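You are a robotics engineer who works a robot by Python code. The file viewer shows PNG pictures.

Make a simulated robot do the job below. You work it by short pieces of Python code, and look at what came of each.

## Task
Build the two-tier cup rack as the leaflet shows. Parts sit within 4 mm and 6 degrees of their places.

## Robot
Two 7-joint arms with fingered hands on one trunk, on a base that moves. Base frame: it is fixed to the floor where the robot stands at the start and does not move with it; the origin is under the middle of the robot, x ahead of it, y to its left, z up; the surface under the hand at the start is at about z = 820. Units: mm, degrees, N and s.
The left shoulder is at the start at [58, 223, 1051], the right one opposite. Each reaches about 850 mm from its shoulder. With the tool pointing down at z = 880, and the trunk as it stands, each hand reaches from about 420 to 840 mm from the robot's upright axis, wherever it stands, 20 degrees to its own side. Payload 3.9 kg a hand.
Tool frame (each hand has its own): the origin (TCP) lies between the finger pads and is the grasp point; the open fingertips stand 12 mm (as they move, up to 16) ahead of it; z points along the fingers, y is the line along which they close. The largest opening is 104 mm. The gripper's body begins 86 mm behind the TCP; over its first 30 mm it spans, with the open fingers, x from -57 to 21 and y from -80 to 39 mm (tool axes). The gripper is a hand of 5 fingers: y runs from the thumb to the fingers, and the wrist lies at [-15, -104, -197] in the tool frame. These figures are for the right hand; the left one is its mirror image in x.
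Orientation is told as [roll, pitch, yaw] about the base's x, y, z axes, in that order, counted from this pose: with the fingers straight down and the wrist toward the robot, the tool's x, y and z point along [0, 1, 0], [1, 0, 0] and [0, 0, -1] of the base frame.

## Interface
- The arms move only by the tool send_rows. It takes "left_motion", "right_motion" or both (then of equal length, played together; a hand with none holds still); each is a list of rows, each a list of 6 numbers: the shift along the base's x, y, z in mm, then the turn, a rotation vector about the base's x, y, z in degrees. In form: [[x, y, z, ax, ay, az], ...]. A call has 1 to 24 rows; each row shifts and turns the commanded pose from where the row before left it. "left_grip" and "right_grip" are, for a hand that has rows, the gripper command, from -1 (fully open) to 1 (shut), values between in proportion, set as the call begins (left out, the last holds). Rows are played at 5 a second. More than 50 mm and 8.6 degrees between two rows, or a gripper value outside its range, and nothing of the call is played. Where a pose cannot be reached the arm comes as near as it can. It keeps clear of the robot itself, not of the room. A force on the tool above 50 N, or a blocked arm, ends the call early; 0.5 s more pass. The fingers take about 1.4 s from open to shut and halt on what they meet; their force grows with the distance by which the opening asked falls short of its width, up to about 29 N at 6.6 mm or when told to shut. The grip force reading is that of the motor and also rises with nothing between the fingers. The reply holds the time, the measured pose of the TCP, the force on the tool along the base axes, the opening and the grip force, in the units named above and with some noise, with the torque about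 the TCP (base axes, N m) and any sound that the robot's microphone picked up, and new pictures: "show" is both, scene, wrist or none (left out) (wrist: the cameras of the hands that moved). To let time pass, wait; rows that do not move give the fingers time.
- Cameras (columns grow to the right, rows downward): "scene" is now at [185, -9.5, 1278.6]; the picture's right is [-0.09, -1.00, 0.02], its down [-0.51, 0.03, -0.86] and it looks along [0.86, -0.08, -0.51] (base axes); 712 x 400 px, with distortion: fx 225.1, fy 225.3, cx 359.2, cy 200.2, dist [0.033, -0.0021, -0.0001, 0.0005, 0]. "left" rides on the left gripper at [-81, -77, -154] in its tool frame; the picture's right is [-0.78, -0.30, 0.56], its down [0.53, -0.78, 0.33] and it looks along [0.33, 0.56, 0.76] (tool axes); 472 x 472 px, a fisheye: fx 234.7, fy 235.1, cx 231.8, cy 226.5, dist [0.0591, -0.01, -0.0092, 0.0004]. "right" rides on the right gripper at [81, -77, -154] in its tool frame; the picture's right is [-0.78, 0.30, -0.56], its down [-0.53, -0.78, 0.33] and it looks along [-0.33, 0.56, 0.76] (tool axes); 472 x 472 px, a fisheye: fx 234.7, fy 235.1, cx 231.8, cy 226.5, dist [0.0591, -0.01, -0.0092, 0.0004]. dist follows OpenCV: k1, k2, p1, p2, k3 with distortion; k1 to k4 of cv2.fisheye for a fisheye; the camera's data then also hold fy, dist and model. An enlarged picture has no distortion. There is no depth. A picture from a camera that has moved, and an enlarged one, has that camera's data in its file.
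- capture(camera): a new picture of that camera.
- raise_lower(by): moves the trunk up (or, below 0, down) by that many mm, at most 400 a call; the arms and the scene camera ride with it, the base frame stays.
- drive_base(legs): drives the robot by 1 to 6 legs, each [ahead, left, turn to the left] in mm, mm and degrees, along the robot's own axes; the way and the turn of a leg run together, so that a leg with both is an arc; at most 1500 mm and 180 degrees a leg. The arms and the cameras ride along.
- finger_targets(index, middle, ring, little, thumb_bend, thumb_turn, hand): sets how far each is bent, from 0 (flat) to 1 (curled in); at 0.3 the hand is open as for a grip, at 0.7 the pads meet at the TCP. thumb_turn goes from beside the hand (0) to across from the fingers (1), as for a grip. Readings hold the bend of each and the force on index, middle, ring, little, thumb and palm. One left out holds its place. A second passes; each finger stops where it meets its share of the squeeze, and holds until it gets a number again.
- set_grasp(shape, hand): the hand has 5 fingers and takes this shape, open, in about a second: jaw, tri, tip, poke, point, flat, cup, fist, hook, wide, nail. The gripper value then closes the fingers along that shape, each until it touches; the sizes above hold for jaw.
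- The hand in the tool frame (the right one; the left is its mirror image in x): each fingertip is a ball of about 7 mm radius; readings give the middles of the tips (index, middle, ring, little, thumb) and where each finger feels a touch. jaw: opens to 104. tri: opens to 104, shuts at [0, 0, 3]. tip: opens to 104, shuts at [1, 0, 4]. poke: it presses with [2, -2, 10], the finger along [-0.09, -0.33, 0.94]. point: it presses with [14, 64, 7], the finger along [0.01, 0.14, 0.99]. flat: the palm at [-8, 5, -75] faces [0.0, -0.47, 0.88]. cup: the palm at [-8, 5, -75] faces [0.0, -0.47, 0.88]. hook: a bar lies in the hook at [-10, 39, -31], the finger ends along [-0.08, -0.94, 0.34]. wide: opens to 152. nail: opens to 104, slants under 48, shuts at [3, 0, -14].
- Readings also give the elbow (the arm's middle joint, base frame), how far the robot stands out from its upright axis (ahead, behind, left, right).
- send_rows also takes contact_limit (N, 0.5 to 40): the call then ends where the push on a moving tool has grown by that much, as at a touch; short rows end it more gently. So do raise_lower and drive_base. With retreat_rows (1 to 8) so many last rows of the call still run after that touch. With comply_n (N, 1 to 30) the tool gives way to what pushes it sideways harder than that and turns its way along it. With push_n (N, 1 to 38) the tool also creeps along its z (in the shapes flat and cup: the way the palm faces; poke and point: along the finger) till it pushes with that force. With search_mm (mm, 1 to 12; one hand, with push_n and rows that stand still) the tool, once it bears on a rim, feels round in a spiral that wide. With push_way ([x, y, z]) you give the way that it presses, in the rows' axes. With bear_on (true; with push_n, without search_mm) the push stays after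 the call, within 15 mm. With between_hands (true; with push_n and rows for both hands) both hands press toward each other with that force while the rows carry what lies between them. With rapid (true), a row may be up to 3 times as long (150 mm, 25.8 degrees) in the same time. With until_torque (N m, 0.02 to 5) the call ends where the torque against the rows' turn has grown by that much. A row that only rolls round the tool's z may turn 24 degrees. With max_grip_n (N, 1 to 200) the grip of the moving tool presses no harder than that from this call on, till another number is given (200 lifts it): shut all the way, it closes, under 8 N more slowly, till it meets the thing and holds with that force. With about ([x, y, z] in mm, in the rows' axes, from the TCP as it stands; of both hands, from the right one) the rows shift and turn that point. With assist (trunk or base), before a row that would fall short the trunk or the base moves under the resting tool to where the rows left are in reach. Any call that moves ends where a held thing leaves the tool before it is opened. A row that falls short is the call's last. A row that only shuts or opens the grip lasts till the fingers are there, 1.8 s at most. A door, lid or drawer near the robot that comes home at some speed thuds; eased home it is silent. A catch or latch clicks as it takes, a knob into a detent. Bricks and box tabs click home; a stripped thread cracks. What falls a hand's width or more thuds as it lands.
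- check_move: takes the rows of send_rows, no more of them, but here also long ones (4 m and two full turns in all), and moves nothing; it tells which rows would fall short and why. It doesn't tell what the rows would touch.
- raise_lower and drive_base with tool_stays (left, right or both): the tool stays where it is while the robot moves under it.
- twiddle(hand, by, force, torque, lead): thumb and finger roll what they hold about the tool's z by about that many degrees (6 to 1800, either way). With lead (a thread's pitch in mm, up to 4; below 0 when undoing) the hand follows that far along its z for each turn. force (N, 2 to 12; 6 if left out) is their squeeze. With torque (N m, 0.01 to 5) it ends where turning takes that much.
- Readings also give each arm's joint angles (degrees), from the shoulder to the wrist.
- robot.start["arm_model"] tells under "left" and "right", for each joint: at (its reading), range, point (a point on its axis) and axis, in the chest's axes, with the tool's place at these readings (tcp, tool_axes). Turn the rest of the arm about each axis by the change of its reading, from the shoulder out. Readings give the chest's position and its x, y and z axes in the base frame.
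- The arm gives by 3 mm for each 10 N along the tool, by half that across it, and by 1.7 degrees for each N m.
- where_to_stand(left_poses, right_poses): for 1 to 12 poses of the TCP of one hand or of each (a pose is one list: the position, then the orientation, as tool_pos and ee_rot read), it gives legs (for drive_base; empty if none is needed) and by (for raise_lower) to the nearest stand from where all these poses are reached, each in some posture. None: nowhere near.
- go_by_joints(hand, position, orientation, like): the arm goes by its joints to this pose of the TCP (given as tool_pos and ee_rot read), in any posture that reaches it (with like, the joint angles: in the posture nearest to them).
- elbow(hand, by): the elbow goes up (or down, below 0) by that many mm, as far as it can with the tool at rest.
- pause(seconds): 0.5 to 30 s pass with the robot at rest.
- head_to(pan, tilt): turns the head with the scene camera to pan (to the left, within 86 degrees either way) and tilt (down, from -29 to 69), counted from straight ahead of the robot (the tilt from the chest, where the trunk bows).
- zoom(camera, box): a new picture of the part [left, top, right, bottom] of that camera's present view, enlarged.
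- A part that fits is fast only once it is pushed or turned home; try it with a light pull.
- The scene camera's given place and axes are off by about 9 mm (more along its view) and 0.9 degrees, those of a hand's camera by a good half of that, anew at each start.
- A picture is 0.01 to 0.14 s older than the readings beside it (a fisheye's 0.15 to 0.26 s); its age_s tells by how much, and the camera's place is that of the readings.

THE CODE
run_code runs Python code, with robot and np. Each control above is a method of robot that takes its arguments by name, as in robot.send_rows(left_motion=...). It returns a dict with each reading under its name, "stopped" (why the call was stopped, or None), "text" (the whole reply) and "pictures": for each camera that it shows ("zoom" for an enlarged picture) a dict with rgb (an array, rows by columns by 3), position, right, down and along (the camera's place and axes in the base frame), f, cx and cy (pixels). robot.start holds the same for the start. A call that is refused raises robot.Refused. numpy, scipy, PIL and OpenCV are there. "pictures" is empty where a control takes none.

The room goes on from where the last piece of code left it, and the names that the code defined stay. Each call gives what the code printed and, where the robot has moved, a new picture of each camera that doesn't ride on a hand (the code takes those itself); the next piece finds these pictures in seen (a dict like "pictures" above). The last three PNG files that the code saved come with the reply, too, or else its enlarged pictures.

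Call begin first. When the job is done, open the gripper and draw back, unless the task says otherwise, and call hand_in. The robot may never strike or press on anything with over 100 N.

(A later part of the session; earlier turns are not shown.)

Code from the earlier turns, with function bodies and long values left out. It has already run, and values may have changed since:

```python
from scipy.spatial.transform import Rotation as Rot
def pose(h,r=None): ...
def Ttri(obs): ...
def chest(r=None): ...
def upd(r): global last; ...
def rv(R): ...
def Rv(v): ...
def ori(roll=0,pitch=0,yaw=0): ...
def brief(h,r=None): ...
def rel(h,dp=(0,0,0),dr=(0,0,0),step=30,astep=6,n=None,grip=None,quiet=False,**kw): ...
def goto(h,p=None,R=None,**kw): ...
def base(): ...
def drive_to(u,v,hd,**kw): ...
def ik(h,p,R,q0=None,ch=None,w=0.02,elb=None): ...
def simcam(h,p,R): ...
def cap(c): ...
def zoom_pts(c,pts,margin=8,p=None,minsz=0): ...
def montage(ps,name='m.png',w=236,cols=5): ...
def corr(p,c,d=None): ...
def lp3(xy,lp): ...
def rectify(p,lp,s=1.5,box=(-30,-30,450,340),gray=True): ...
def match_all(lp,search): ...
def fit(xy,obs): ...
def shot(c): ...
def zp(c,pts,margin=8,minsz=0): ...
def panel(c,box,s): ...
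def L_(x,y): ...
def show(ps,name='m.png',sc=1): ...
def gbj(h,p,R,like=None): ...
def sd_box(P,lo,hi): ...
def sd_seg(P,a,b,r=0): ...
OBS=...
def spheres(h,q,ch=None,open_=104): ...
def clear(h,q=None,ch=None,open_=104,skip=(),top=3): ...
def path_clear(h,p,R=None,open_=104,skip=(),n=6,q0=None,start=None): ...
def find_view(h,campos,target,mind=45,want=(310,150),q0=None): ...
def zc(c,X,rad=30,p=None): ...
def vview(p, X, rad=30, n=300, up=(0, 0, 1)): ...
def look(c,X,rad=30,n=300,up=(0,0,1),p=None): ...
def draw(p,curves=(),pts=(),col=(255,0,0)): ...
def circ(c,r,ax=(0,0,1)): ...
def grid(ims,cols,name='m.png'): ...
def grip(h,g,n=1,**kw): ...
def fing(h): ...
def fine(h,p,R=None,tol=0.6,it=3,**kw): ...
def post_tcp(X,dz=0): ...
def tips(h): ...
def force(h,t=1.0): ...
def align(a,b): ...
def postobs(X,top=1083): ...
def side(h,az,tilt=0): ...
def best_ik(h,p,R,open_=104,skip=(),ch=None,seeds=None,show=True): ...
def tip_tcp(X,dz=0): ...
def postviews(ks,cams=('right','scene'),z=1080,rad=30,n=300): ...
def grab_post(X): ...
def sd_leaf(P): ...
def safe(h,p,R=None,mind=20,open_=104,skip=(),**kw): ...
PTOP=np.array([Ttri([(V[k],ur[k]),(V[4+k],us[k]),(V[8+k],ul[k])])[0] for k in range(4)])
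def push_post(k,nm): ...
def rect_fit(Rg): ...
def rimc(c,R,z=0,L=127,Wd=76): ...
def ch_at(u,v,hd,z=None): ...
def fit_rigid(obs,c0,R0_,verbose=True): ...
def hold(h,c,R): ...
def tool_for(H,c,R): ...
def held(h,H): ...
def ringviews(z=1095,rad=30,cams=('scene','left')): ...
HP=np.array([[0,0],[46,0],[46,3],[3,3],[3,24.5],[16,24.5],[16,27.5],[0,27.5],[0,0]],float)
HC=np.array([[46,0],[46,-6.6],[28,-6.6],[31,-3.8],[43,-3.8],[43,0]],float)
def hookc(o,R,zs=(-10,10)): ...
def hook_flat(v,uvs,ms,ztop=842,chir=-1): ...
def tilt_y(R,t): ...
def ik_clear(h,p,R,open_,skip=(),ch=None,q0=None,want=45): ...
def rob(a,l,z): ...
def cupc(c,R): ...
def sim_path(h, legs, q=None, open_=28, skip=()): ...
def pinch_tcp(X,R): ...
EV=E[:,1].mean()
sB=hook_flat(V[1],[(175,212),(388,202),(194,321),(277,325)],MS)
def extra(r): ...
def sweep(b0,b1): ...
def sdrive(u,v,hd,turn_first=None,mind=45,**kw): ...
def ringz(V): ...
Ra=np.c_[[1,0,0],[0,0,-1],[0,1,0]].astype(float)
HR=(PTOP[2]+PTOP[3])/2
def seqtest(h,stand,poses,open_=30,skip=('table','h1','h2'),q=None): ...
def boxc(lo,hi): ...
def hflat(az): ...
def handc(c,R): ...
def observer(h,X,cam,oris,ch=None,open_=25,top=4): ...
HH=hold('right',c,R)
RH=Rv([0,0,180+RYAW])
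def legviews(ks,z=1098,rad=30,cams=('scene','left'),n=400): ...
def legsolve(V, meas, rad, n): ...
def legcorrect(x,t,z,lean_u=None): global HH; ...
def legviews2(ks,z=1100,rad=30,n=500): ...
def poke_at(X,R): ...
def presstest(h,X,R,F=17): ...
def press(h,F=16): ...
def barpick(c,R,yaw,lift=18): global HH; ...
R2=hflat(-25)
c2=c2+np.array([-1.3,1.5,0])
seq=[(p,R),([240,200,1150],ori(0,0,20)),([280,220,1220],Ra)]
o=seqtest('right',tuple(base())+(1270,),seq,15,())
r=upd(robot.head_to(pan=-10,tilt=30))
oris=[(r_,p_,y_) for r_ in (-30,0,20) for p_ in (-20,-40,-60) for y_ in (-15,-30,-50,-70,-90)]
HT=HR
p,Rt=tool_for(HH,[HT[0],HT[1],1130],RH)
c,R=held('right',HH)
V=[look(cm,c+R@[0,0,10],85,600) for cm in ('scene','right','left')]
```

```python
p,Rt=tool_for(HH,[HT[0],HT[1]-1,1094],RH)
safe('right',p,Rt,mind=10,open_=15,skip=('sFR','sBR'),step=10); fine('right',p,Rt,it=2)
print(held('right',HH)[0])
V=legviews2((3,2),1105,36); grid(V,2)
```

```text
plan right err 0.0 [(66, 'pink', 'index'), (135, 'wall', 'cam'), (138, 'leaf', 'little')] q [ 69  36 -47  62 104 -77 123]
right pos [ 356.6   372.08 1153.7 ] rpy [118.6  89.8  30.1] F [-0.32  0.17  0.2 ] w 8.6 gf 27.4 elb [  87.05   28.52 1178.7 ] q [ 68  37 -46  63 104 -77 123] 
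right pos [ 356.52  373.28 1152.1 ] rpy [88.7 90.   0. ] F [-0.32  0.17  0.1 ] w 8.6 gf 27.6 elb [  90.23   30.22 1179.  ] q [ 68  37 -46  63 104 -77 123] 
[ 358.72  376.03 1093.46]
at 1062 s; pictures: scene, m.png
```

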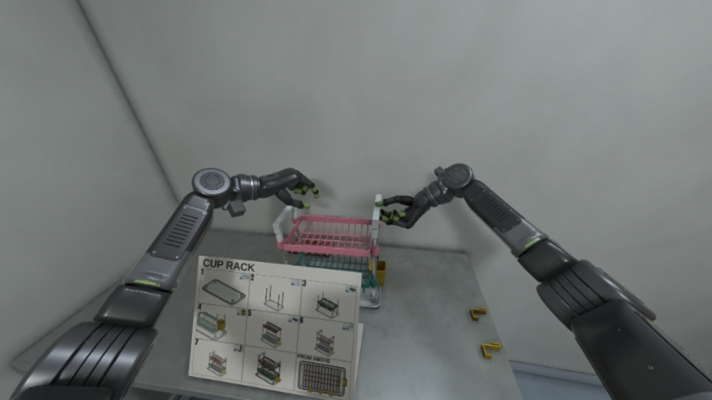

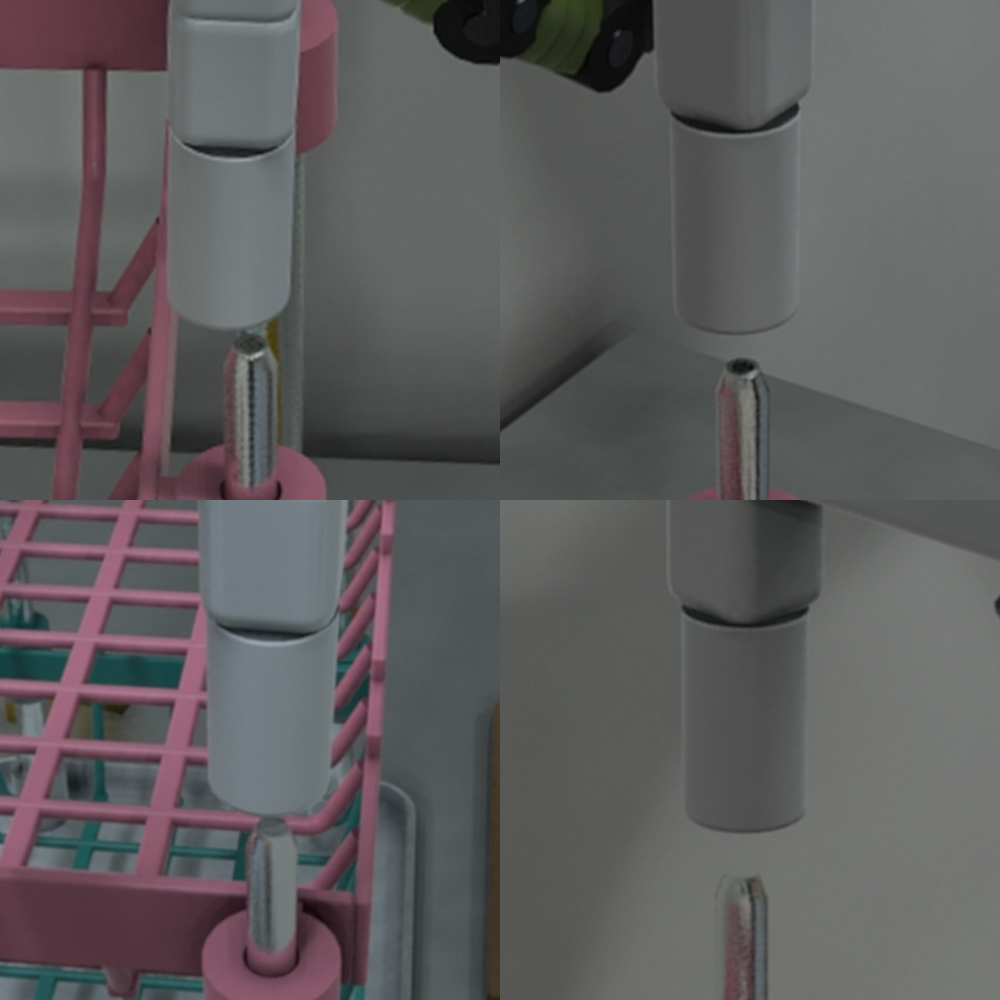

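```python
x,t=legsolve(V,[(228.5,231.5,250,252),(235.5,235,242,243),(270,272,271,272),(245,244.5,241,244)],36,500)
p,Rt=legcorrect(x,t,1088,lean_u=-0.2); print(p-pose('right')[0],rv(Rt@pose('right')[1].T))
fine('right',p,Rt,tol=0.5,it=3); print(held('right',HH)[0],HT)
V=legviews2((3,2),1100,36); grid(V,2)
```

```text
du,dvF,dvB [-0.38  2.93 -0.36] res [ 0.15 -0.28 -0.28 -0.05] lean deg (u,v) [ 0.88 -1.66] res [ 0.19 -0.09 -0.25 -0.24]
[ 0.67  0.36 -5.36] [-1.66  0.2   1.52]
right pos [ 356.01  372.55 1147.2 ] rpy [ -15.1   88.2 -102.6] F [-1.21 -0.08 -0.8 ] w 8.6 gf 27.2 elb [  92.93   35.98 1181.4 ] q [ 69  36 -47  61 103 -79 122] 
[ 357.51  374.9  1088.45] [ 358.9   376.11 1086.14]
at 1064 s; pictures: scene, m.png
```

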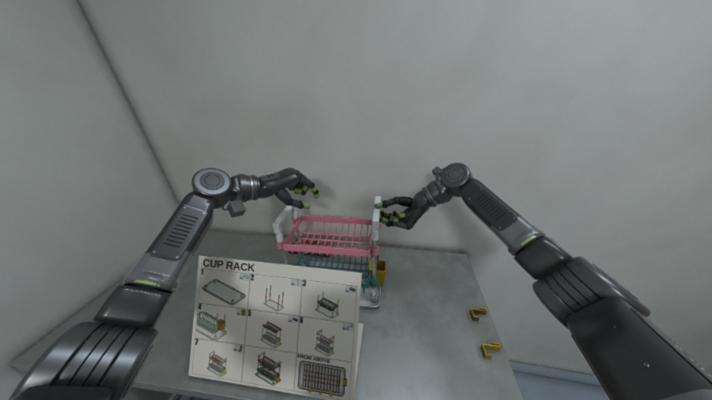

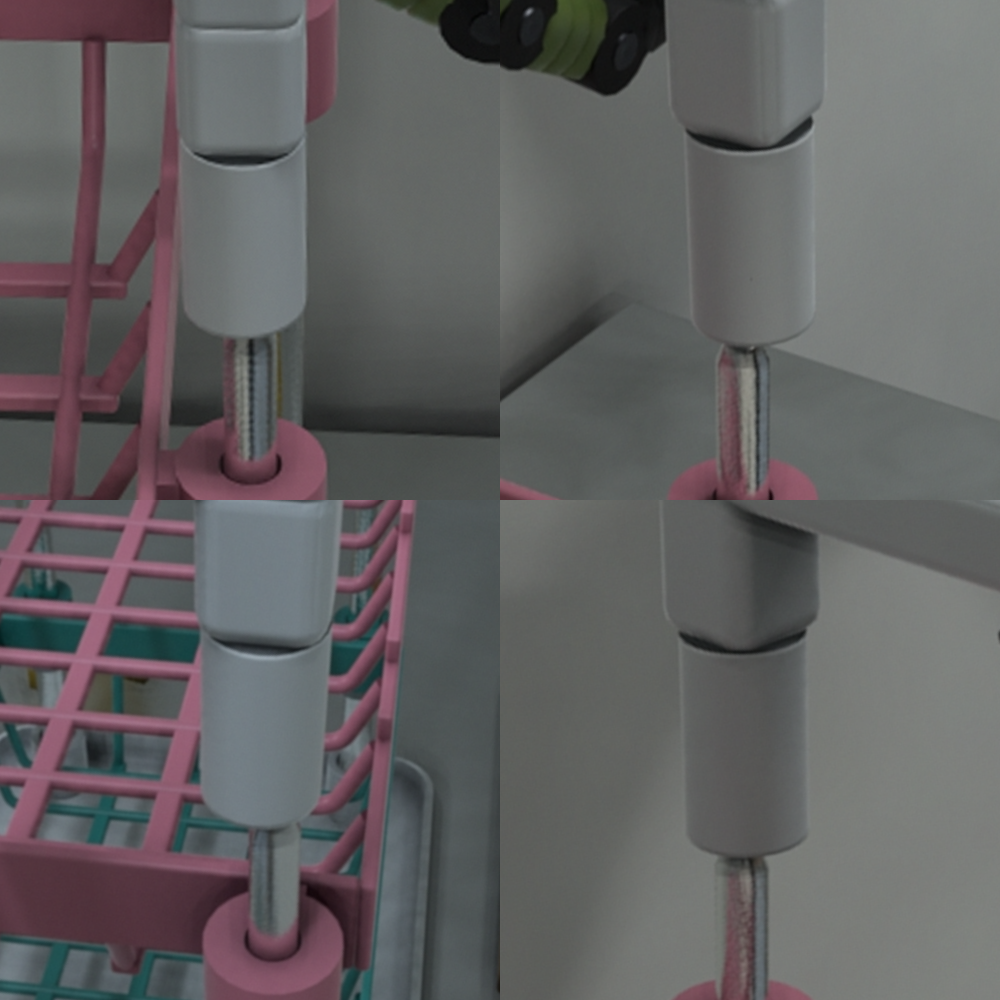

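```python
x,t=legsolve(V,[(244,243,250,252),(253,250,243,244),(263,265,274,273),(247,242,241,244)],36,500)
r=rel('right',[-x[0],-(x[1]+x[2])/2,0],[0,0,-np.degrees((x[2]-x[1])/124)],step=2)
r=rel('right',[0,0,-14],step=2,contact_limit=6); extra(r)
print(held('right',HH)[0],force('right',0.6))
if not r['stopped']:
    r=rel('right',[0,0,-22],step=2,contact_limit=6); extra(r)
    print(held('right',HH)[0],force('right',0.6))
fing('right')
V=legviews2((3,2),1070,36); grid(V,2)
```

```text
du,dvF,dvB [-1.89  0.66  0.58] res [ 0.1  -0.18 -0.19 -0.04] lean deg (u,v) [ 0.51 -0.22] res [-0.17  0.16  0.26  0.17]
right pos [ 357.46  371.74 1145.3 ] rpy [ -15.8   88.2 -103.3] F [-0.38  0.71 -1.1 ] w 8.6 gf 27.1 elb [  91.63   35.86 1182.5 ] q [ 69  36 -47  60 103 -79 122] 
right pos [ 358.28  372.75 1129.7 ] rpy [ -14.9   88.2 -102.3] F [ 0.9 -0.2 -0.8] w 8.6 gf 27.3 elb [  88.61   33.44 1182.3 ] q [ 69  36 -49  60 104 -77 120] 
[ 359.79  375.1  1070.95] [-0.31 -0.28 -0.8 ]
right pos [ 358.76  373.12 1113.1 ] rpy [ -8.4  88.5 -95.8] F [-0.26 -0.37  5.5 ] w 8.6 gf 28.2 elb [  90.05   35.01 1168.4 ] q [ 67  35 -49  59 104 -76 118] 
[ 360.51  375.75 1054.36] [-1.15 -0.39  6.2 ]
right fingers w 8.6 gf 27.9 tips [[9.1, 6.6, 4.7], [-7.0, 8.0, 3.0], [-24.2, -7.3, -62.1], [-35.0, -8.8, -67.2], [1.9, -15.4, 3.5]] ff [13.5, 12.2, 0.0, 0.0, 30.9, 0.1] [('right_touch', [[9.1, 3.1, 3.8], [-7.5, 4.3, 2.4], None, None, [1.6, -10.5, 2.9]])]
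at 1070 s; pictures: scene, m.png
```

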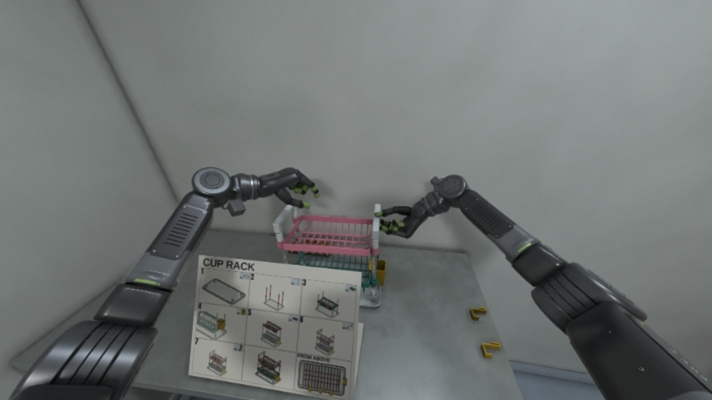

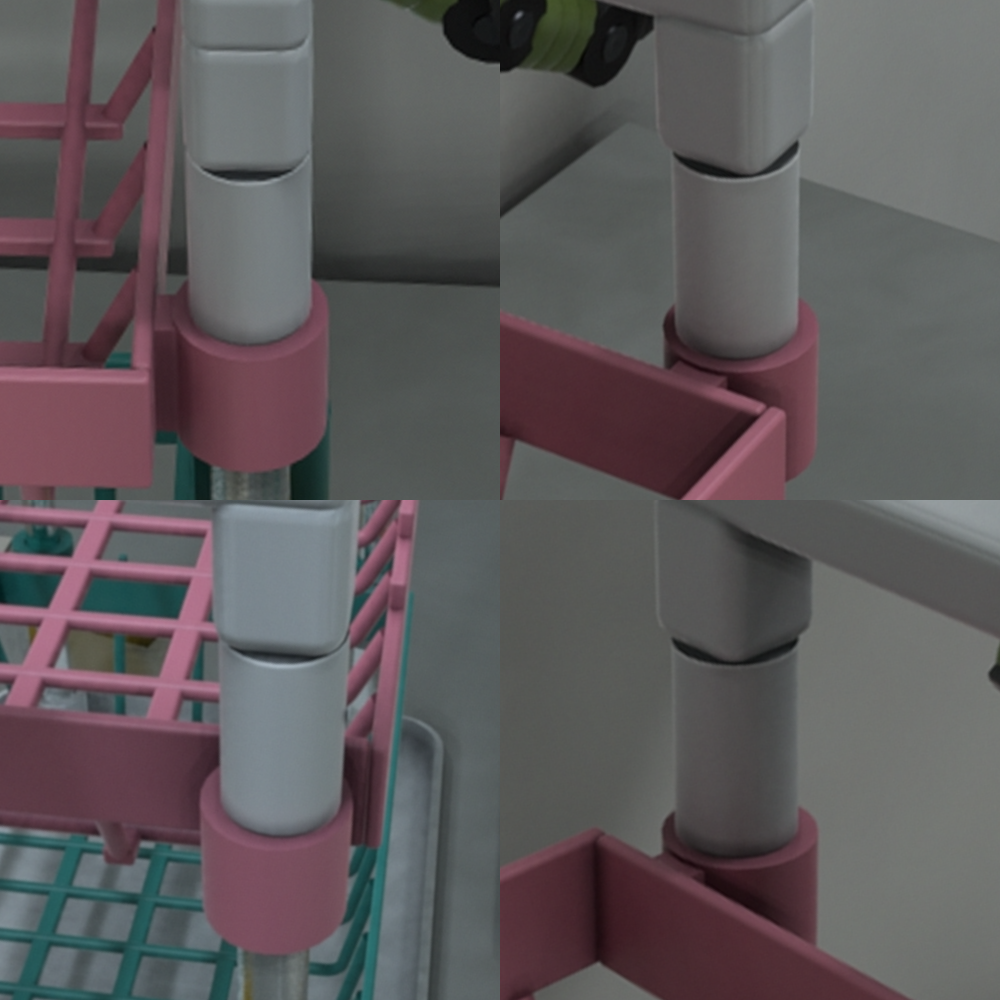

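```python
r=rel('right',[0,0,-3],step=0.75,contact_limit=6); extra(r); print(force('right',0.5))
r=rel('right',[0,0,5.5],step=1); print(force('right',0.5))
grip('right',0.5); fing('right'); print(force('right',0.5))
p,R=pose('right')
r=rel('right',-45*R[:,2],step=6,contact_limit=4); extra(r)
OBS['hR']=lambda P: sd_box(P,[HR[0]-71,HR[1]-11,1057],[HR[0]+71,HR[1]+11,1121])
safe('right',[330,220,1180],R,mind=15,open_=26)
print(HP,HC,sB,EV)
V=[look(cm,[279,517,1057],130,900) for cm in ('scene','left')]
grid(V,2)
```

```text
right pos [ 358.64  372.72 1111.9 ] rpy [ -5.9  88.7 -93.3] F [ 0.4  -1.38  9.  ] w 8.6 gf 28.8 elb [  87.79   35.84 1168.7 ] q [ 67  36 -49  59 104 -76 118] 
[ 0.49 -0.08  8.5 ]
right pos [ 357.74  373.14 1113.2 ] rpy [ -14.2   88.3 -101.4] F [-0.96 -0.74  1.5 ] w 8.6 gf 28.9 elb [  89.67   35.71 1167.6 ] q [ 67  35 -49  59 104 -76 119] 
[-0.49  0.08  1.5 ]
right tri w 25.9 gf 0.1 tips [[8.7, 19.8, 4.0], [-8.4, 18.9, 4.2], [-24.3, -8.0, -57.2], [-36.3, -8.2, -61.3], [0.4, -21.0, 2.5]] ff [0.1, 0.0, 0.1, 0.1, 0.1, 0.0] []
[ 0.07  0.72 -0.7 ]
right pos [ 360.49  326.96 1113.9 ] rpy [ -15.7   88.2 -103. ] F [-0.67 -0.02 -0.6 ] w 25.8 gf 0.0 elb [  81.58   10.16 1170.1 ] q [ 66  40 -47  60 106 -79 116] 
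  plan right err 0.0 [(46, 'hR', 'index'), (63, 'sFR', 'ring'), (75, 'pink', 'index')] q [ 66  54 -42  67 113 -89 117]
right pos [ 328.06  219.82 1180.1 ] rpy [ -15.7   88.2 -103. ] F [-0.73  0.52  0.4 ] w 25.8 gf 0.1 elb [  43.54  -66.18 1200.6 ] q [ 66  55 -42  69 113 -88 118] 
[[ 0.   0. ]
 [46.   0. ]
 [46.   3. ]
 [ 3.   3. ]
 [ 3.  24.5]
 [16.  24.5]
 [16.  27.5]
 [ 0.  27.5]
 [ 0.   0. ]] [[46.   0. ]
 [46.  -6.6]
 [28.  -6.6]
 [31.  -3.8]
 [43.  -3.8]
 [43.   0. ]] (array([303.88,  69.1 , 832.  ]), array([[ 0.02, -1.  ,  0.  ],
       [-1.  , -0.02,  0.  ],
       [ 0.  ,  0.  , -1.  ]])) 7.871945520874044
at 1079 s; pictures: scene, m.png
```

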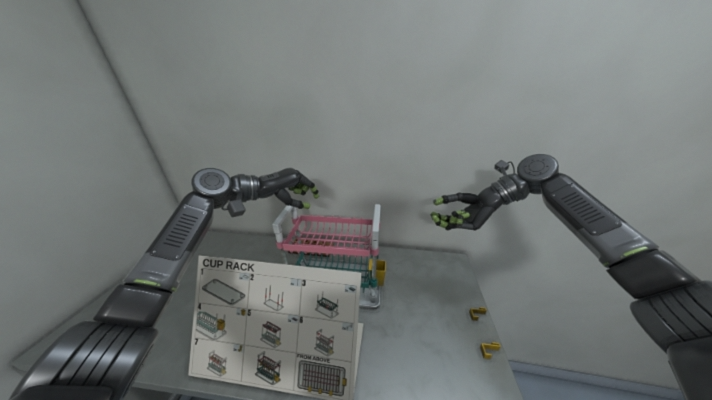

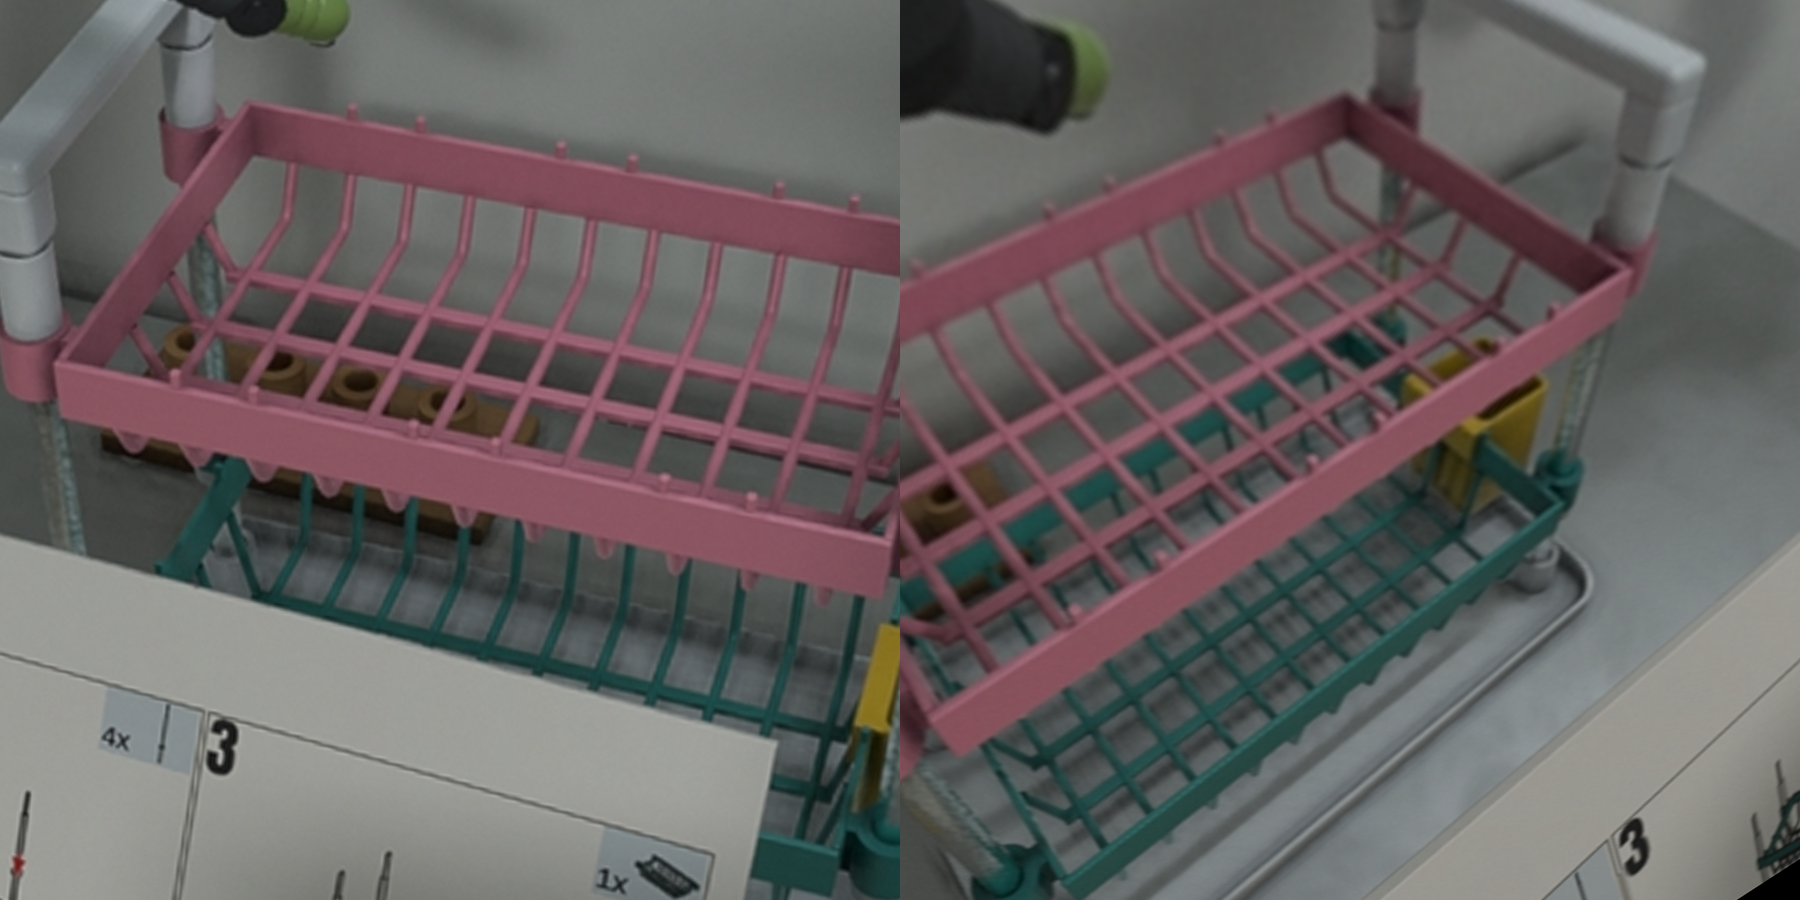

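```python
sp=[(176,372),(253,390),(413,425),(496,442),(664,478),(751,495)]; lp=[(175,608),(261,555),(413,457),(482,413),(593,343),(654,307)]
PEG=[]
for a,b in zip(sp,lp):
    X,e=Ttri([(V[0],a),(V[1],b)]); print(X,e); PEG.append(X)
PEG=np.array(PEG)
safe('left',[250,600,1280],ori(0,-40,-40),mind=40,open_=25)
safe('left',rob(380,300,1290),ori(0,-30,0),mind=30,open_=25)
upd(robot.set_grasp(shape='tip',hand='right')); grip('right',0.45,max_grip_n=6)
oB,RBh=sB; XB=oB+RBh@[38,-1.8,0]; print(XB)
R0_=ori(0,0,0)
for st in ((-295,335,18,1150),(-295,250,0,1150),(-330,300,0,1150),(-295,330,0,1100),(-295,420,0,1130)):
    seqtest('right',st,[(XB+[0,0,60],tilt_y(R0_,38)),(XB,tilt_y(R0_,38)),([270,90,890],R0_),([270,120,860],tilt_y(R0_,-52)),([270,120,900],R0_)],25,('table',),q=[64,66,-82,108,44,-53,56])
```

```text
[ 279.02  604.02 1061.1 ] [0.7, 0.7]
[ 279.38  579.15 1060.93] [0.6, 0.6]
[ 280.54  528.91 1061.39] [0.2, 0.2]
[ 280.78  503.56 1062.19] [0.2, 0.2]
[ 284.63  454.81 1059.29] [0.7, 0.7]
[ 283.05  429.41 1061.74] [0.8, 0.8]
  plan left err 0.0 [(95, 'hL', 'thumb'), (122, 'pink', 'thumb'), (125, 'sFL', 'thumb')] q [ 68  28 -29  81  88 -61 -25]
left pos [ 250.41  600.39 1277.5 ] rpy [  0.3 -40.2 -40.3] F [-0.4 -0.1  0.5] w 20.3 gf 0.0 elb [-134.7   773.91 1171.6 ] q [ 68  28 -30  82  88 -60 -25] 
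  plan left err 0.0 [(162, 'hL', 'thumb'), (169, 'leaf', 'thumb'), (195, 'sFL', 'thumb')] q [ 31  68  18 133  78 -79  25]
left pos [ -25.29  740.43 1291.7 ] rpy [ -0.2 -30.1   0.2] F [ 0.64 -0.34  0.2 ] w 20.3 gf 0.2 elb [-409.29  864.05 1204.6 ] q [ 22  75  22 134  80 -72  27] 
[306.62  31.16 832.  ]
(-295, 335, 18, 1150)
     (np.float64(0.1), [54, 86, -71, 86, 124, -28, 6])
     (np.float64(0.0), (264, 'wall', 'knuck'), [46, 81, -71, 81, 135, -23, -7])
     (np.float64(0.0), (189, 'hR', 'cam'), [63, 77, -71, 111, 50, -64, 60])
     (np.float64(0.0), (67, 'leaf', 'wrist'), [69, 45, -91, 100, 21, -109, 53])
     (np.float64(0.0), (79, 'leaf', 'cam'), [65, 73, -71, 112, 49, -69, 63])
(-295, 250, 0, 1150)
     (np.float64(0.0), [60, 48, -61, 77, 87, -42, 29])
     (np.float64(0.0), (264, 'wall', 'knuck'), [54, 45, -61, 72, 89, -37, 23])
     (np.float64(0.0), (189, 'hR', 'cam'), [71, 37, -74, 94, 45, -74, 57])
     (np.float64(0.0), (67, 'leaf', 'wrist'), [77, 7, -99, 71, 26, -102, 49])
     (np.float64(0.0), (79, 'leaf', 'cam'), [72, 33, -73, 93, 44, -77, 59])
(-330, 300, 0, 1150)
     (np.float64(0.0), [59, 43, -52, 61, 93, -50, 13])
     (np.float64(0.0), (264, 'wall', 'knuck'), [55, 39, -51, 55, 96, -46, 4])
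     (np.float64(0.0), (189, 'hR', 'cam'), [69, 39, -68, 85, 47, -69, 46])
     (np.float64(0.0), (67, 'leaf', 'wrist'), [74, 12, -94, 67, 20, -96, 43])
     (np.float64(0.0), (79, 'leaf', 'cam'), [70, 35, -68, 85, 45, -73, 48])
(-295, 330, 0, 1100)
     (np.float64(0.0), [61, 53, -53, 72, 96, -52, 18])
     (np.float64(0.0), (264, 'wall', 'knuck'), [55, 51, -53, 68, 98, -47, 11])
     (np.float64(0.0), (189, 'hR', 'cam'), [72, 47, -67, 96, 53, -74, 47])
     (np.float64(0.0), (67, 'leaf', 'wrist'), [79, 21, -94, 85, 24, -104, 43])
     (np.float64(0.0), (79, 'leaf', 'cam'), [73, 43, -67, 96, 51, -78, 49])
(-295, 420, 0, 1130)
     (np.float64(0.0), [57, 51, -43, 55, 102, -60, -3])
     (np.float64(0.0), (264, 'wall', 'knuck'), [53, 48, -42, 48, 104, -57, -10])
     (np.float64(0.0), (189, 'hR', 'cam'), [62, 55, -57, 91, 55, -68, 33])
     (np.float64(0.0), (67, 'leaf', 'wrist'), [68, 34, -83, 89, 13, -97, 36])
     (np.float64(0.0), (79, 'leaf', 'cam'), [63, 52, -57, 93, 52, -72, 37])
at 1087 s; pictures: scene
```

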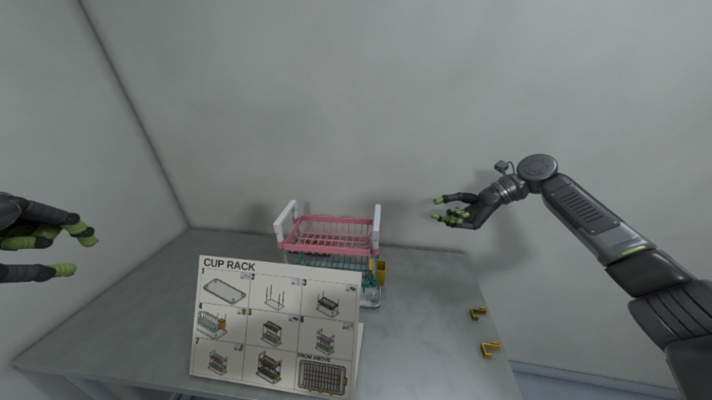

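```python
safe('right',[250,170,1170],ori(0,0,15),mind=40,open_=30)
safe('left',rob(340,320,1320),ori(0,-30,10),mind=40,open_=25)
sdrive(-295,380,0)
print(clear('left',None,ch_at(*base(),1135),25),clear('right',None,ch_at(*base(),1135),25))
r=upd(robot.raise_lower(by=-130)); extra(r)
r=upd(robot.head_to(pan=-28,tilt=38)); print(chest()[0])
Rg=tilt_y(ori(0,0,1.4),38)
safe('right',pinch_tcp(XB,Rg)+[0,0,55],Rg,mind=30,open_=30)
V=[look(cm,oB+RBh@[23,8,0],45,500) for cm in ('scene','right')]+[look('scene',pose('right')[0]+[0,-30,20],70,500)]
grid([draw(v,hookc(oB,RBh)) for v in V],3)
```

```text
plan right err 0.0 [(150, 'hR', 'index'), (166, 'wall', 'cam'), (170, 'sFR', 'index')] q [ 77  67 -55 113  68 -87  44]
right pos [ 250.37  172.15 1167.8 ] rpy [-0.2  0.2 14.9] F [0.61 0.55 0.1 ] w 29.3 gf 0.0 elb [  15.93 -108.22 1243.2 ] q [ 76  66 -54 113  67 -88  44] 
  plan left err 0.0 [(284, 'leaf', 'index'), (346, 'hL', 'index'), (371, 'sFL', 'index')] q [ 24  78  31 138  81 -84  37]
left pos [ -70.22  743.8  1318.2 ] rpy [ -0.  -29.9  10.1] F [ 0.01 -0.22 -0.9 ] w 20.3 gf 0.2 elb [-416.28  867.56 1222.8 ] q [ 24  78  32 138  81 -84  38] 
  sweep {False: (137, 'hR', 'index', 'right'), True: (180, 'hR', 'index', 'right')}
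base [-295.61  335.88   -0.3 ] None
base [-287.59  379.33    0.  ] None
[(148, 'leaf', 'ring'), (224, 'hL', 'mid'), (243, 'sFL', 'index')] [(208, 'table', 'index'), (260, 'leaf', 'cam'), (275, 'hR', 'cam')]
[-301.77  376.37 1134.4 ]
  plan right err 0.0 [(42, 'table', 'ring'), (261, 'wall', 'knuck'), (273, 'leaf', 'cam')] q [ 48  47 -23  68  86 -65   6]
right pos [305.76  29.49 888.1 ] rpy [38.1  0.1  1.5] F [-0.45 -0.01 -0.3 ] w 29.3 gf 0.1 elb [-90.29 -82.8  981.7 ] q [ 48  48 -23  69  87 -64   6]
at 1102 s; pictures: scene, m.png
```

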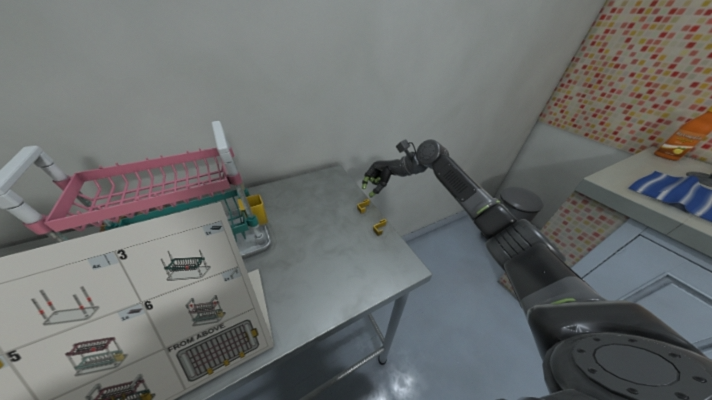

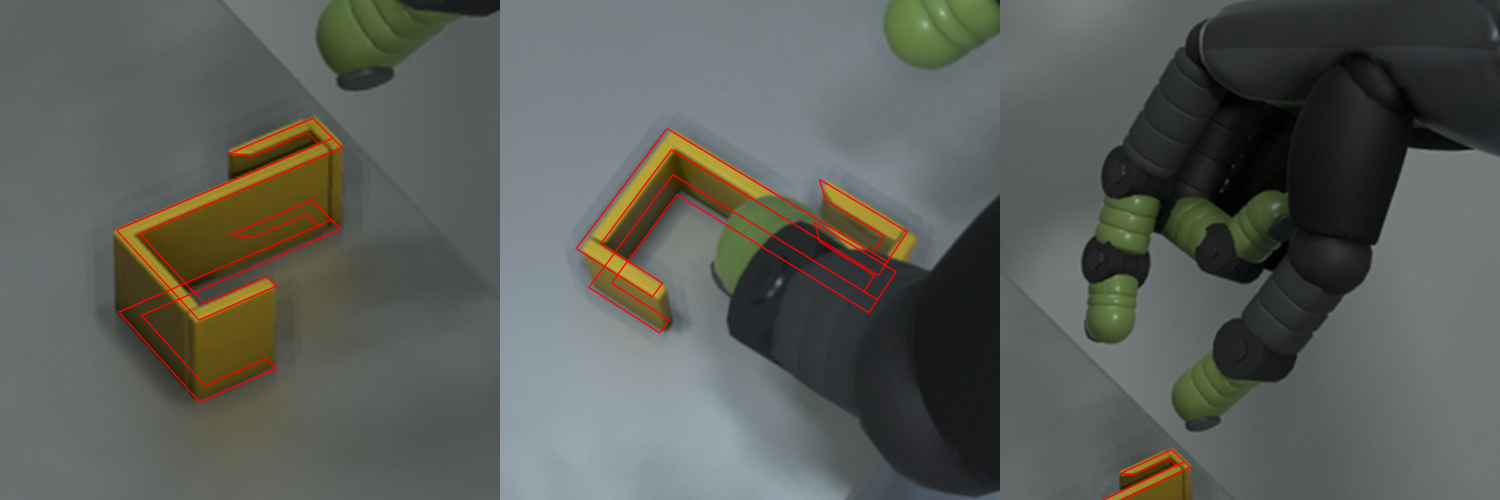

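```python
def clip_pick(h,o,Rh,Rg,xh=38,dz=0.5,lift=20,F=8):
    global HK
    X=o+Rh@np.array([xh,-1.8,0])+[0,0,dz]; p=pinch_tcp(X,Rg)
    goto(h,p+[0,0,25],Rg,step=10,quiet=True); fine(h,p+[0,0,25],Rg,it=1)
    r=goto(h,p+[0,0,1],Rg,step=5,contact_limit=3)
    if r['stopped']: raise RuntimeError('touch')
    fine(h,p,Rg,tol=0.8,it=2,contact_limit=3)
    grip(h,0.95,max_grip_n=F); grip(h,0.95,n=3); fing(h)
    upd(robot.finger_targets(hand=h,little=1.0)); fing(h)
    HK=hold(h,o,Rh)
    rel(h,[0,0,lift],step=5); fing(h)
def hookviews(h,cams,rad=40,n=500,dr=True):
    o,R=held(h,HK); V=[look(cm,o+R@[23,8,0],rad,n) for cm in cams]
    grid([draw(v,hookc(o,R)) if dr else v for v in V],len(V)); return V
clip_pick('right',oB,RBh,Rg)
V=hookviews('right',('scene','right'))
```

```text
right pos [306.18  28.92 859.8 ] rpy [38.1  0.   1.4] F [ 0.05 -0.09  0.6 ] w 29.3 gf 0.0 elb [-94.98 -78.28 968.  ] q [ 46  47 -23  67  87 -62   3] 
right pos [307.58  29.9  835.3 ] rpy [38.1  0.   1.4] F [-0.1  0.4 -0.6] w 29.3 gf 0.0 elb [-95.64 -72.61 963.4 ] q [ 44  45 -23  64  87 -61   0] 
right pos [307.25  28.81 834.1 ] rpy [38.4  0.2  1.3] F [-0.44 -0.24 -0.2 ] w 29.3 gf 0.0 elb [-93.24 -73.71 963.8 ] q [ 44  45 -23  64  88 -61   0] 
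right tip w 8.0 gf 7.7 tips [[1.6, 11.0, 4.3], [-7.8, -2.2, -57.6], [-25.0, -5.3, -65.2], [-37.3, -6.0, -70.9], [0.5, -9.0, 1.7]] ff [7.4, 0.0, 0.0, 0.0, 7.3, 0.0] [('right_touch', [[1.8, 5.8, 3.8], None, None, None, [-0.2, -2.8, 2.7]])]
right fingers w 5.1 gf 7.1 tips [[1.6, 11.0, 4.3], [-8.0, -2.4, -57.5], [-25.5, -4.6, -63.8], [-36.5, -8.4, -69.1], [0.5, -9.0, 1.7]] ff [7.4, 0.1, 0.1, 0.0, 7.5, 0.0] [('right_touch', [[1.3, 5.8, 2.4], None, None, None, [-0.7, -2.5, 2.6]])]
right pos [307.53  28.51 855.5 ] rpy [38.3  0.1  1.3] F [-0.31 -0.28  0.5 ] w 5.1 gf 7.5 elb [-94.26 -75.39 970.  ] q [ 45  46 -23  66  87 -62   2] 
right fingers w 5.1 gf 7.5 tips [[1.6, 11.0, 4.3], [-8.0, -2.4, -57.5], [-25.5, -4.6, -63.8], [-36.5, -8.4, -69.1], [0.5, -9.0, 1.7]] ff [7.4, 0.1, 0.1, 0.0, 7.3, 0.0] [('right_touch', [[1.8, 5.6, 2.4], None, None, None, [-0.4, -2.9, 3.4]])]
at 1111 s; pictures: scene, m.png
```

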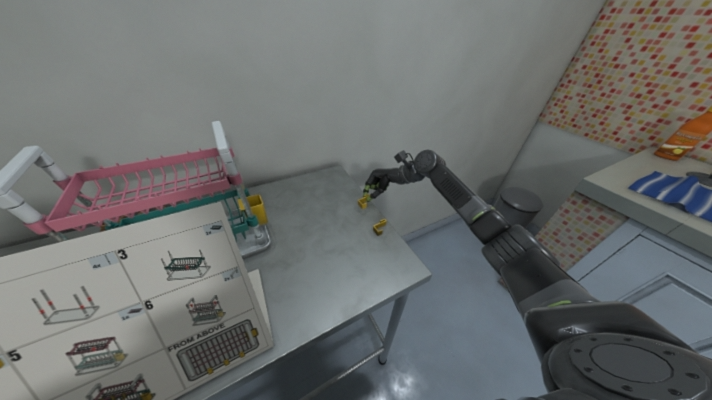

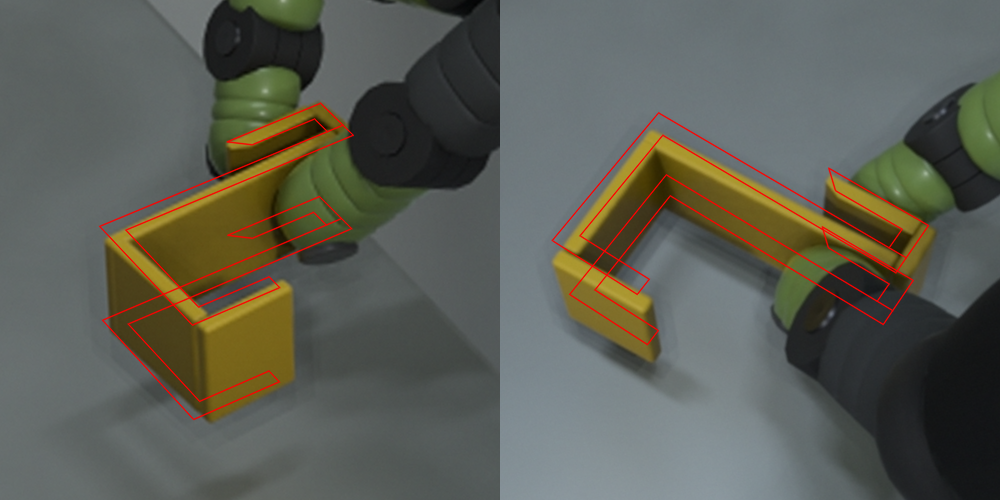

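```python
obs=[(V[0],m,uv) for m,uv in [((0,0,-10),(105,238)),((0,27.5,-10),(203,330)),((16,27.5,-10),(293,290)),((28,-6.6,-10),(228,143)),((46,-6.6,-10),(319,104)),((0,27.5,10),(209,422)),((16,27.5,10),(293,380))]]
obs+=[(V[1],m,uv) for m,uv in [((0,0,-10),(155,129)),((0,27.5,-10),(53,258)),((16,27.5,-10),(141,311)),((28,-6.6,-10),(328,175)),((46,-6.6,-10),(430,230)),((16,27.5,10),(155,362))]]
o,R=fit_rigid(obs,*held('right',HK)); HK=hold('right',o,R)
def hup(az=180): # hook upright, J toward az
    x=np.array([0,0,1.]); y=np.array([np.cos(np.radians(az)),np.sin(np.radians(az)),0]); return np.c_[x,y,np.cross(x,y)]
p,Rt=tool_for(HK,[310,125,837],hup(185)); print(p,Rot.from_matrix(Rt@ori(0,0,0).T).as_euler('xyz',degrees=True))
safe('right',[305,90,900],ori(0,0,2),mind=25,open_=10)
safe('right',p+[0,0,15],Rt,mind=15,open_=10,astep=5)
safe('right',p,Rt,mind=15,open_=10); fing('right')
V=hookviews('right',('scene','right'))
```

```text
fit [302.24  67.72 851.82] rpy [179.31  -1.51 -86.36] res [ 0.5  -0.2   0.59  0.25 -0.2  -0.01  0.38  0.5   0.38 -0.13  0.35  0.53  0.24  0.58  0.07 -0.48  0.23 -0.21  0.13 -0.65 -0.06 -0.19 -0.04 -0.56 -0.28 -0.6 ]
[312.51 127.9  876.55] [-50.18  -2.34   5.53]
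  plan right err 0.0 [(18, 'table', 'ring'), (179, 'hR', 'cam'), (186, 'sFR', 'cam')] q [ 58  43 -41  90  46 -77  28]
Traceback (most recent call last):
  File "code191", line 7, in <module>
    safe('right',[305,90,900],ori(0,0,2),mind=25,open_=10)
    ~~~~^^^^^^^^^^^^^^^^^^^^^^^^^^^^^^^^^^^^^^^^^^^^^^^^^^
  File "code70", line 11, in safe
    if e>2 or d<mind: raise RuntimeError('unsafe plan')
                      ^^^^^^^^^^^^^^^^^^^^^^^^^^^^^^^^^
RuntimeError: unsafe plan
at 1111 s; pictures: none, as the robot has not moved
```

```python
rel('right',[0,10,30],step=8)
safe('right',[305,90,900],ori(0,0,2),mind=25,open_=10)
safe('right',p+[0,0,15],Rt,mind=15,open_=10,astep=5)
safe('right',p,Rt,mind=15,open_=10); fing('right')
V=hookviews('right',('scene','right'))
```

```text
right pos [307.29  38.7  886.3 ] rpy [38.4  0.1  1.3] F [ 0.08  0.27 -0.4 ] w 5.1 gf 7.4 elb [-90.74 -81.11 978.1 ] q [ 47  47 -23  70  86 -64   7] 
  plan right err 0.0 [(43, 'table', 'ring'), (179, 'hR', 'cam'), (186, 'sFR', 'cam')] q [ 59  44 -42  90  46 -77  28]
right pos [304.26  89.84 899.1 ] rpy [-0.1  0.3  2.2] F [1.11 0.26 0.  ] w 5.1 gf 7.3 elb [ -54.61  -66.39 1006.4 ] q [ 60  45 -44  90  47 -76  28] 
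  plan right err 0.0 [(57, 'table', 'index'), (74, 'leaf', 'cam'), (80, 'tray', 'cam')] q [ 68  28 -72  89   6 -97  28]
right pos [314.34 128.61 890.5 ] rpy [-50.4  -2.6   5.6] F [0.93 0.16 0.2 ] w 5.1 gf 7.2 elb [   7.01   16.13 1010.2 ] q [ 68  28 -72  90   6 -97  28] 
  plan right err 0.0 [(42, 'table', 'index'), (70, 'tray', 'cam'), (73, 'leaf', 'cam')] q [ 67  28 -73  88   5 -96  29]
right pos [311.65 127.28 876.6 ] rpy [-50.3  -2.2   5.5] F [ 0.88  0.47 -0.3 ] w 5.1 gf 7.8 elb [   6.28   14.94 1005.8 ] q [ 67  28 -72  89   5 -96  28] 
right fingers w 5.1 gf 7.8 tips [[1.6, 11.0, 4.3], [-8.0, -2.4, -57.5], [-25.5, -4.6, -63.8], [-36.5, -8.4, -69.1], [0.5, -9.0, 1.7]] ff [7.5, 0.0, 0.0, 0.0, 7.4, 0.1] [('right_touch', [[1.4, 6.1, 2.7], None, None, None, [-0.2, -3.7, 2.7]])]
at 1119 s; pictures: scene, m.png
```

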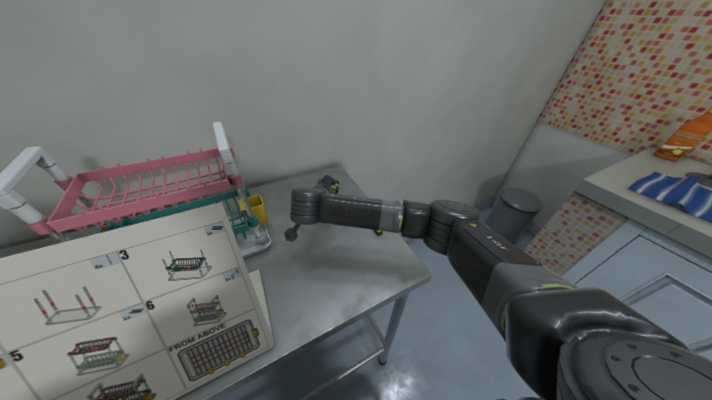

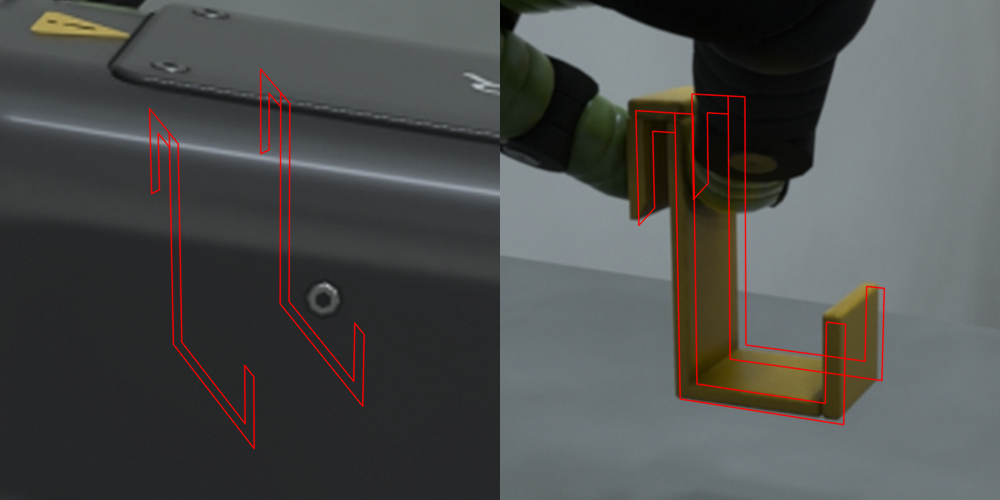

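```python
def stand_down(h):
    o,R=held(h,HK)
    r=rel(h,[0,0,-(o[2]-822-4)],step=3,contact_limit=2.5,quiet=True)
    for i in range(8):
        f=force(h,0.5); print('  ',held(h,HK)[0],f)
        if f[2]>0.7: break
        rel(h,[0,0,-1],step=1,quiet=True)
    o,R=held(h,HK)
    grip(h,0.5); fing(h)
    return o,R
oS,RS=stand_down('right')
v1=look('right',oS+RS@[23,8,0],40,500)
rel('right',[0,8,35],step=6,contact_limit=3)
v2=look('right',oS+RS@[23,8,0],40,500)
grid([draw(v,hookc(oS,RS)) for v in (v1,v2)],2)
```

```text
[309.16 125.93 826.85] [-1.02 -0.21  0.  ]
   [310.06 124.25 825.35] [ 0.5 -0.3 -0.2]
   [309.98 125.46 824.35] [-0.08 -0.27 -1.2 ]
   [309.33 124.77 822.35] [ 0.18 -0.13  0.2 ]
   [307.9  124.69 821.65] [-0.13 -0.18  0.4 ]
   [308.08 124.78 821.95] [-0.39 -0.32 -0.2 ]
   [308.67 124.31 821.35] [-0.09 -0.05 -1.1 ]
   [309.65 125.68 819.86] [0.22 0.23 1.8 ]
right tip w 27.2 gf 0.0 tips [[0.0, 20.8, 3.8], [-7.8, -4.0, -50.2], [-25.0, -7.3, -56.8], [-36.1, -8.7, -62.0], [0.3, -19.9, 1.5]] ff [0.0, 0.0, 0.0, 0.0, 0.0, 0.0] []
right pos [312.31 135.35 892.5 ] rpy [-50.1  -2.2   5.7] F [ 0.16 -0.93  0.  ] w 27.3 gf 0.1 elb [  12.71   18.84 1009.9 ] q [ 68  28 -72  90   6 -98  28]
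at 1131 s; pictures: scene, m.png
```

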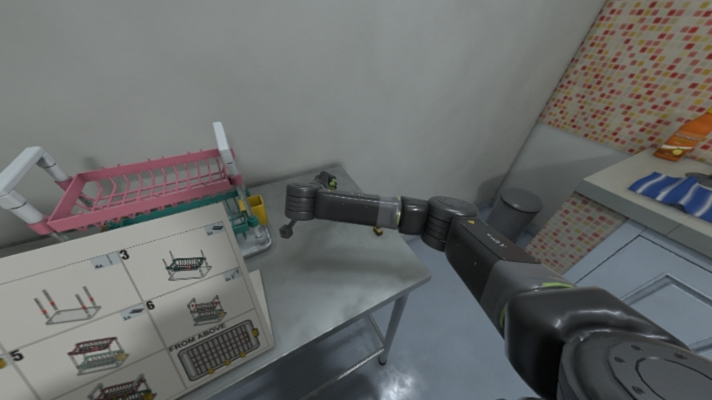

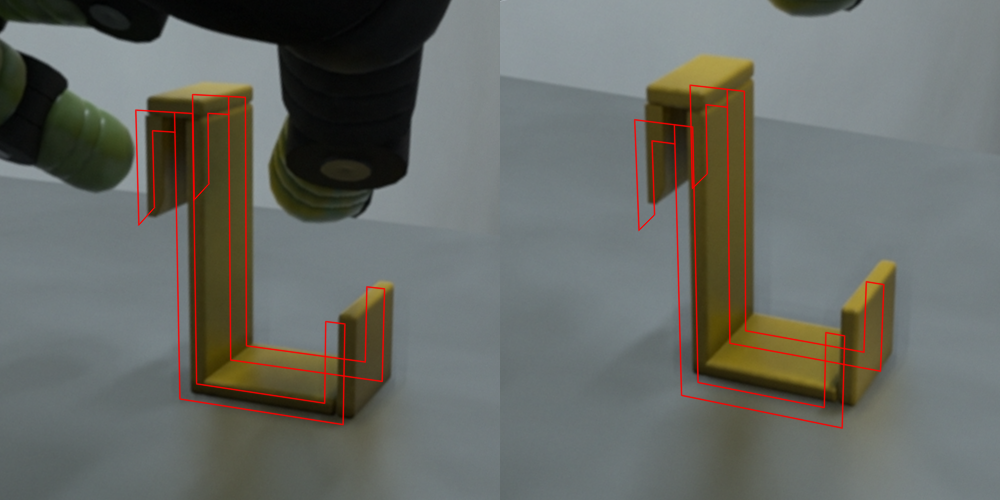

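```python
oSB,RSB=oS+np.array([-2,0,0]),hup(185); oSB[2]=822
OBS['kB']=lambda P: sd_box(P,oSB+[-29,-13,0],oSB+[9,13,46])
rel('right',[0,0,40],step=10)
safe('right',[260,90,940],ori(0,0,2),mind=25,open_=30)
Rg=tilt_y(ori(0,0,0),38)
oA=np.array([200,70,832.]); RAh=Rv([0,0,-90])@np.diag([1,-1,-1.])
safe('right',[203,15,890],Rg,mind=25,open_=30)
V=[look(cm,oA+RAh@[23,8,0],45,500) for cm in ('scene','right')]+[look('scene',oSB+[-8,0,23],45,500)]
grid([draw(v,hookc(oA,RAh)) for v in V[:2]]+[draw(V[2],hookc(oSB,RSB))],3)
seqtest('right',tuple(base())+(chest()[0][2],),[([203,30,836],Rg),([205,80,900],ori(0,0,0)),([215,115,860],tilt_y(ori(0,0,8),-51))],25,('table',));
```

```text
right pos [310.17 136.81 935.1 ] rpy [-50.1  -2.1   5.6] F [ 0.24 -0.44  1.  ] w 27.3 gf 0.1 elb [  16.42   14.25 1028.6 ] q [  72   28  -70   92    8 -102   24] 
  plan right err 0.0 [(55, 'kB', 'index'), (80, 'leaf', 'cam'), (91, 'pink', 'cam')] q [ 57  48 -37 102  49 -85  32]
right pos [261.6   88.98 938.8 ] rpy [-0.2 -0.1  2. ] F [-0.09 -0.05  0.2 ] w 27.3 gf 0.0 elb [ -69.7   -81.63 1011.3 ] q [ 57  48 -37 102  49 -85  32] 
  plan right err 0.0 [(43, 'table', 'ring'), (60, 'kB', 'index'), (228, 'hR', 'cam')] q [ 21  61  -7  92  92 -59  13]
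right pos [203.97  14.05 889.1 ] rpy [38.5  0.2 -0.1] F [-0.39 -0.55  0.4 ] w 27.3 gf 0.1 elb [-201.96 -140.97 1001.7 ] q [ 21  65 -11  93  96 -55  13] 
(np.float64(-287.57970597688427), np.float64(379.10210064077563), np.float64(0.0), np.float64(1134.7999999999997))
     (np.float64(0.0), [19, 60, -14, 91, 93, -51, 10])
     (np.float64(0.0), (58, 'kB', 'index'), [44, 55, -32, 114, 46, -83, 38])
     (np.float64(0.0), (33, 'kB', 'mid'), [56, 37, -68, 111, 0, -106, 27])
at 1137 s; pictures: scene, m.png
```

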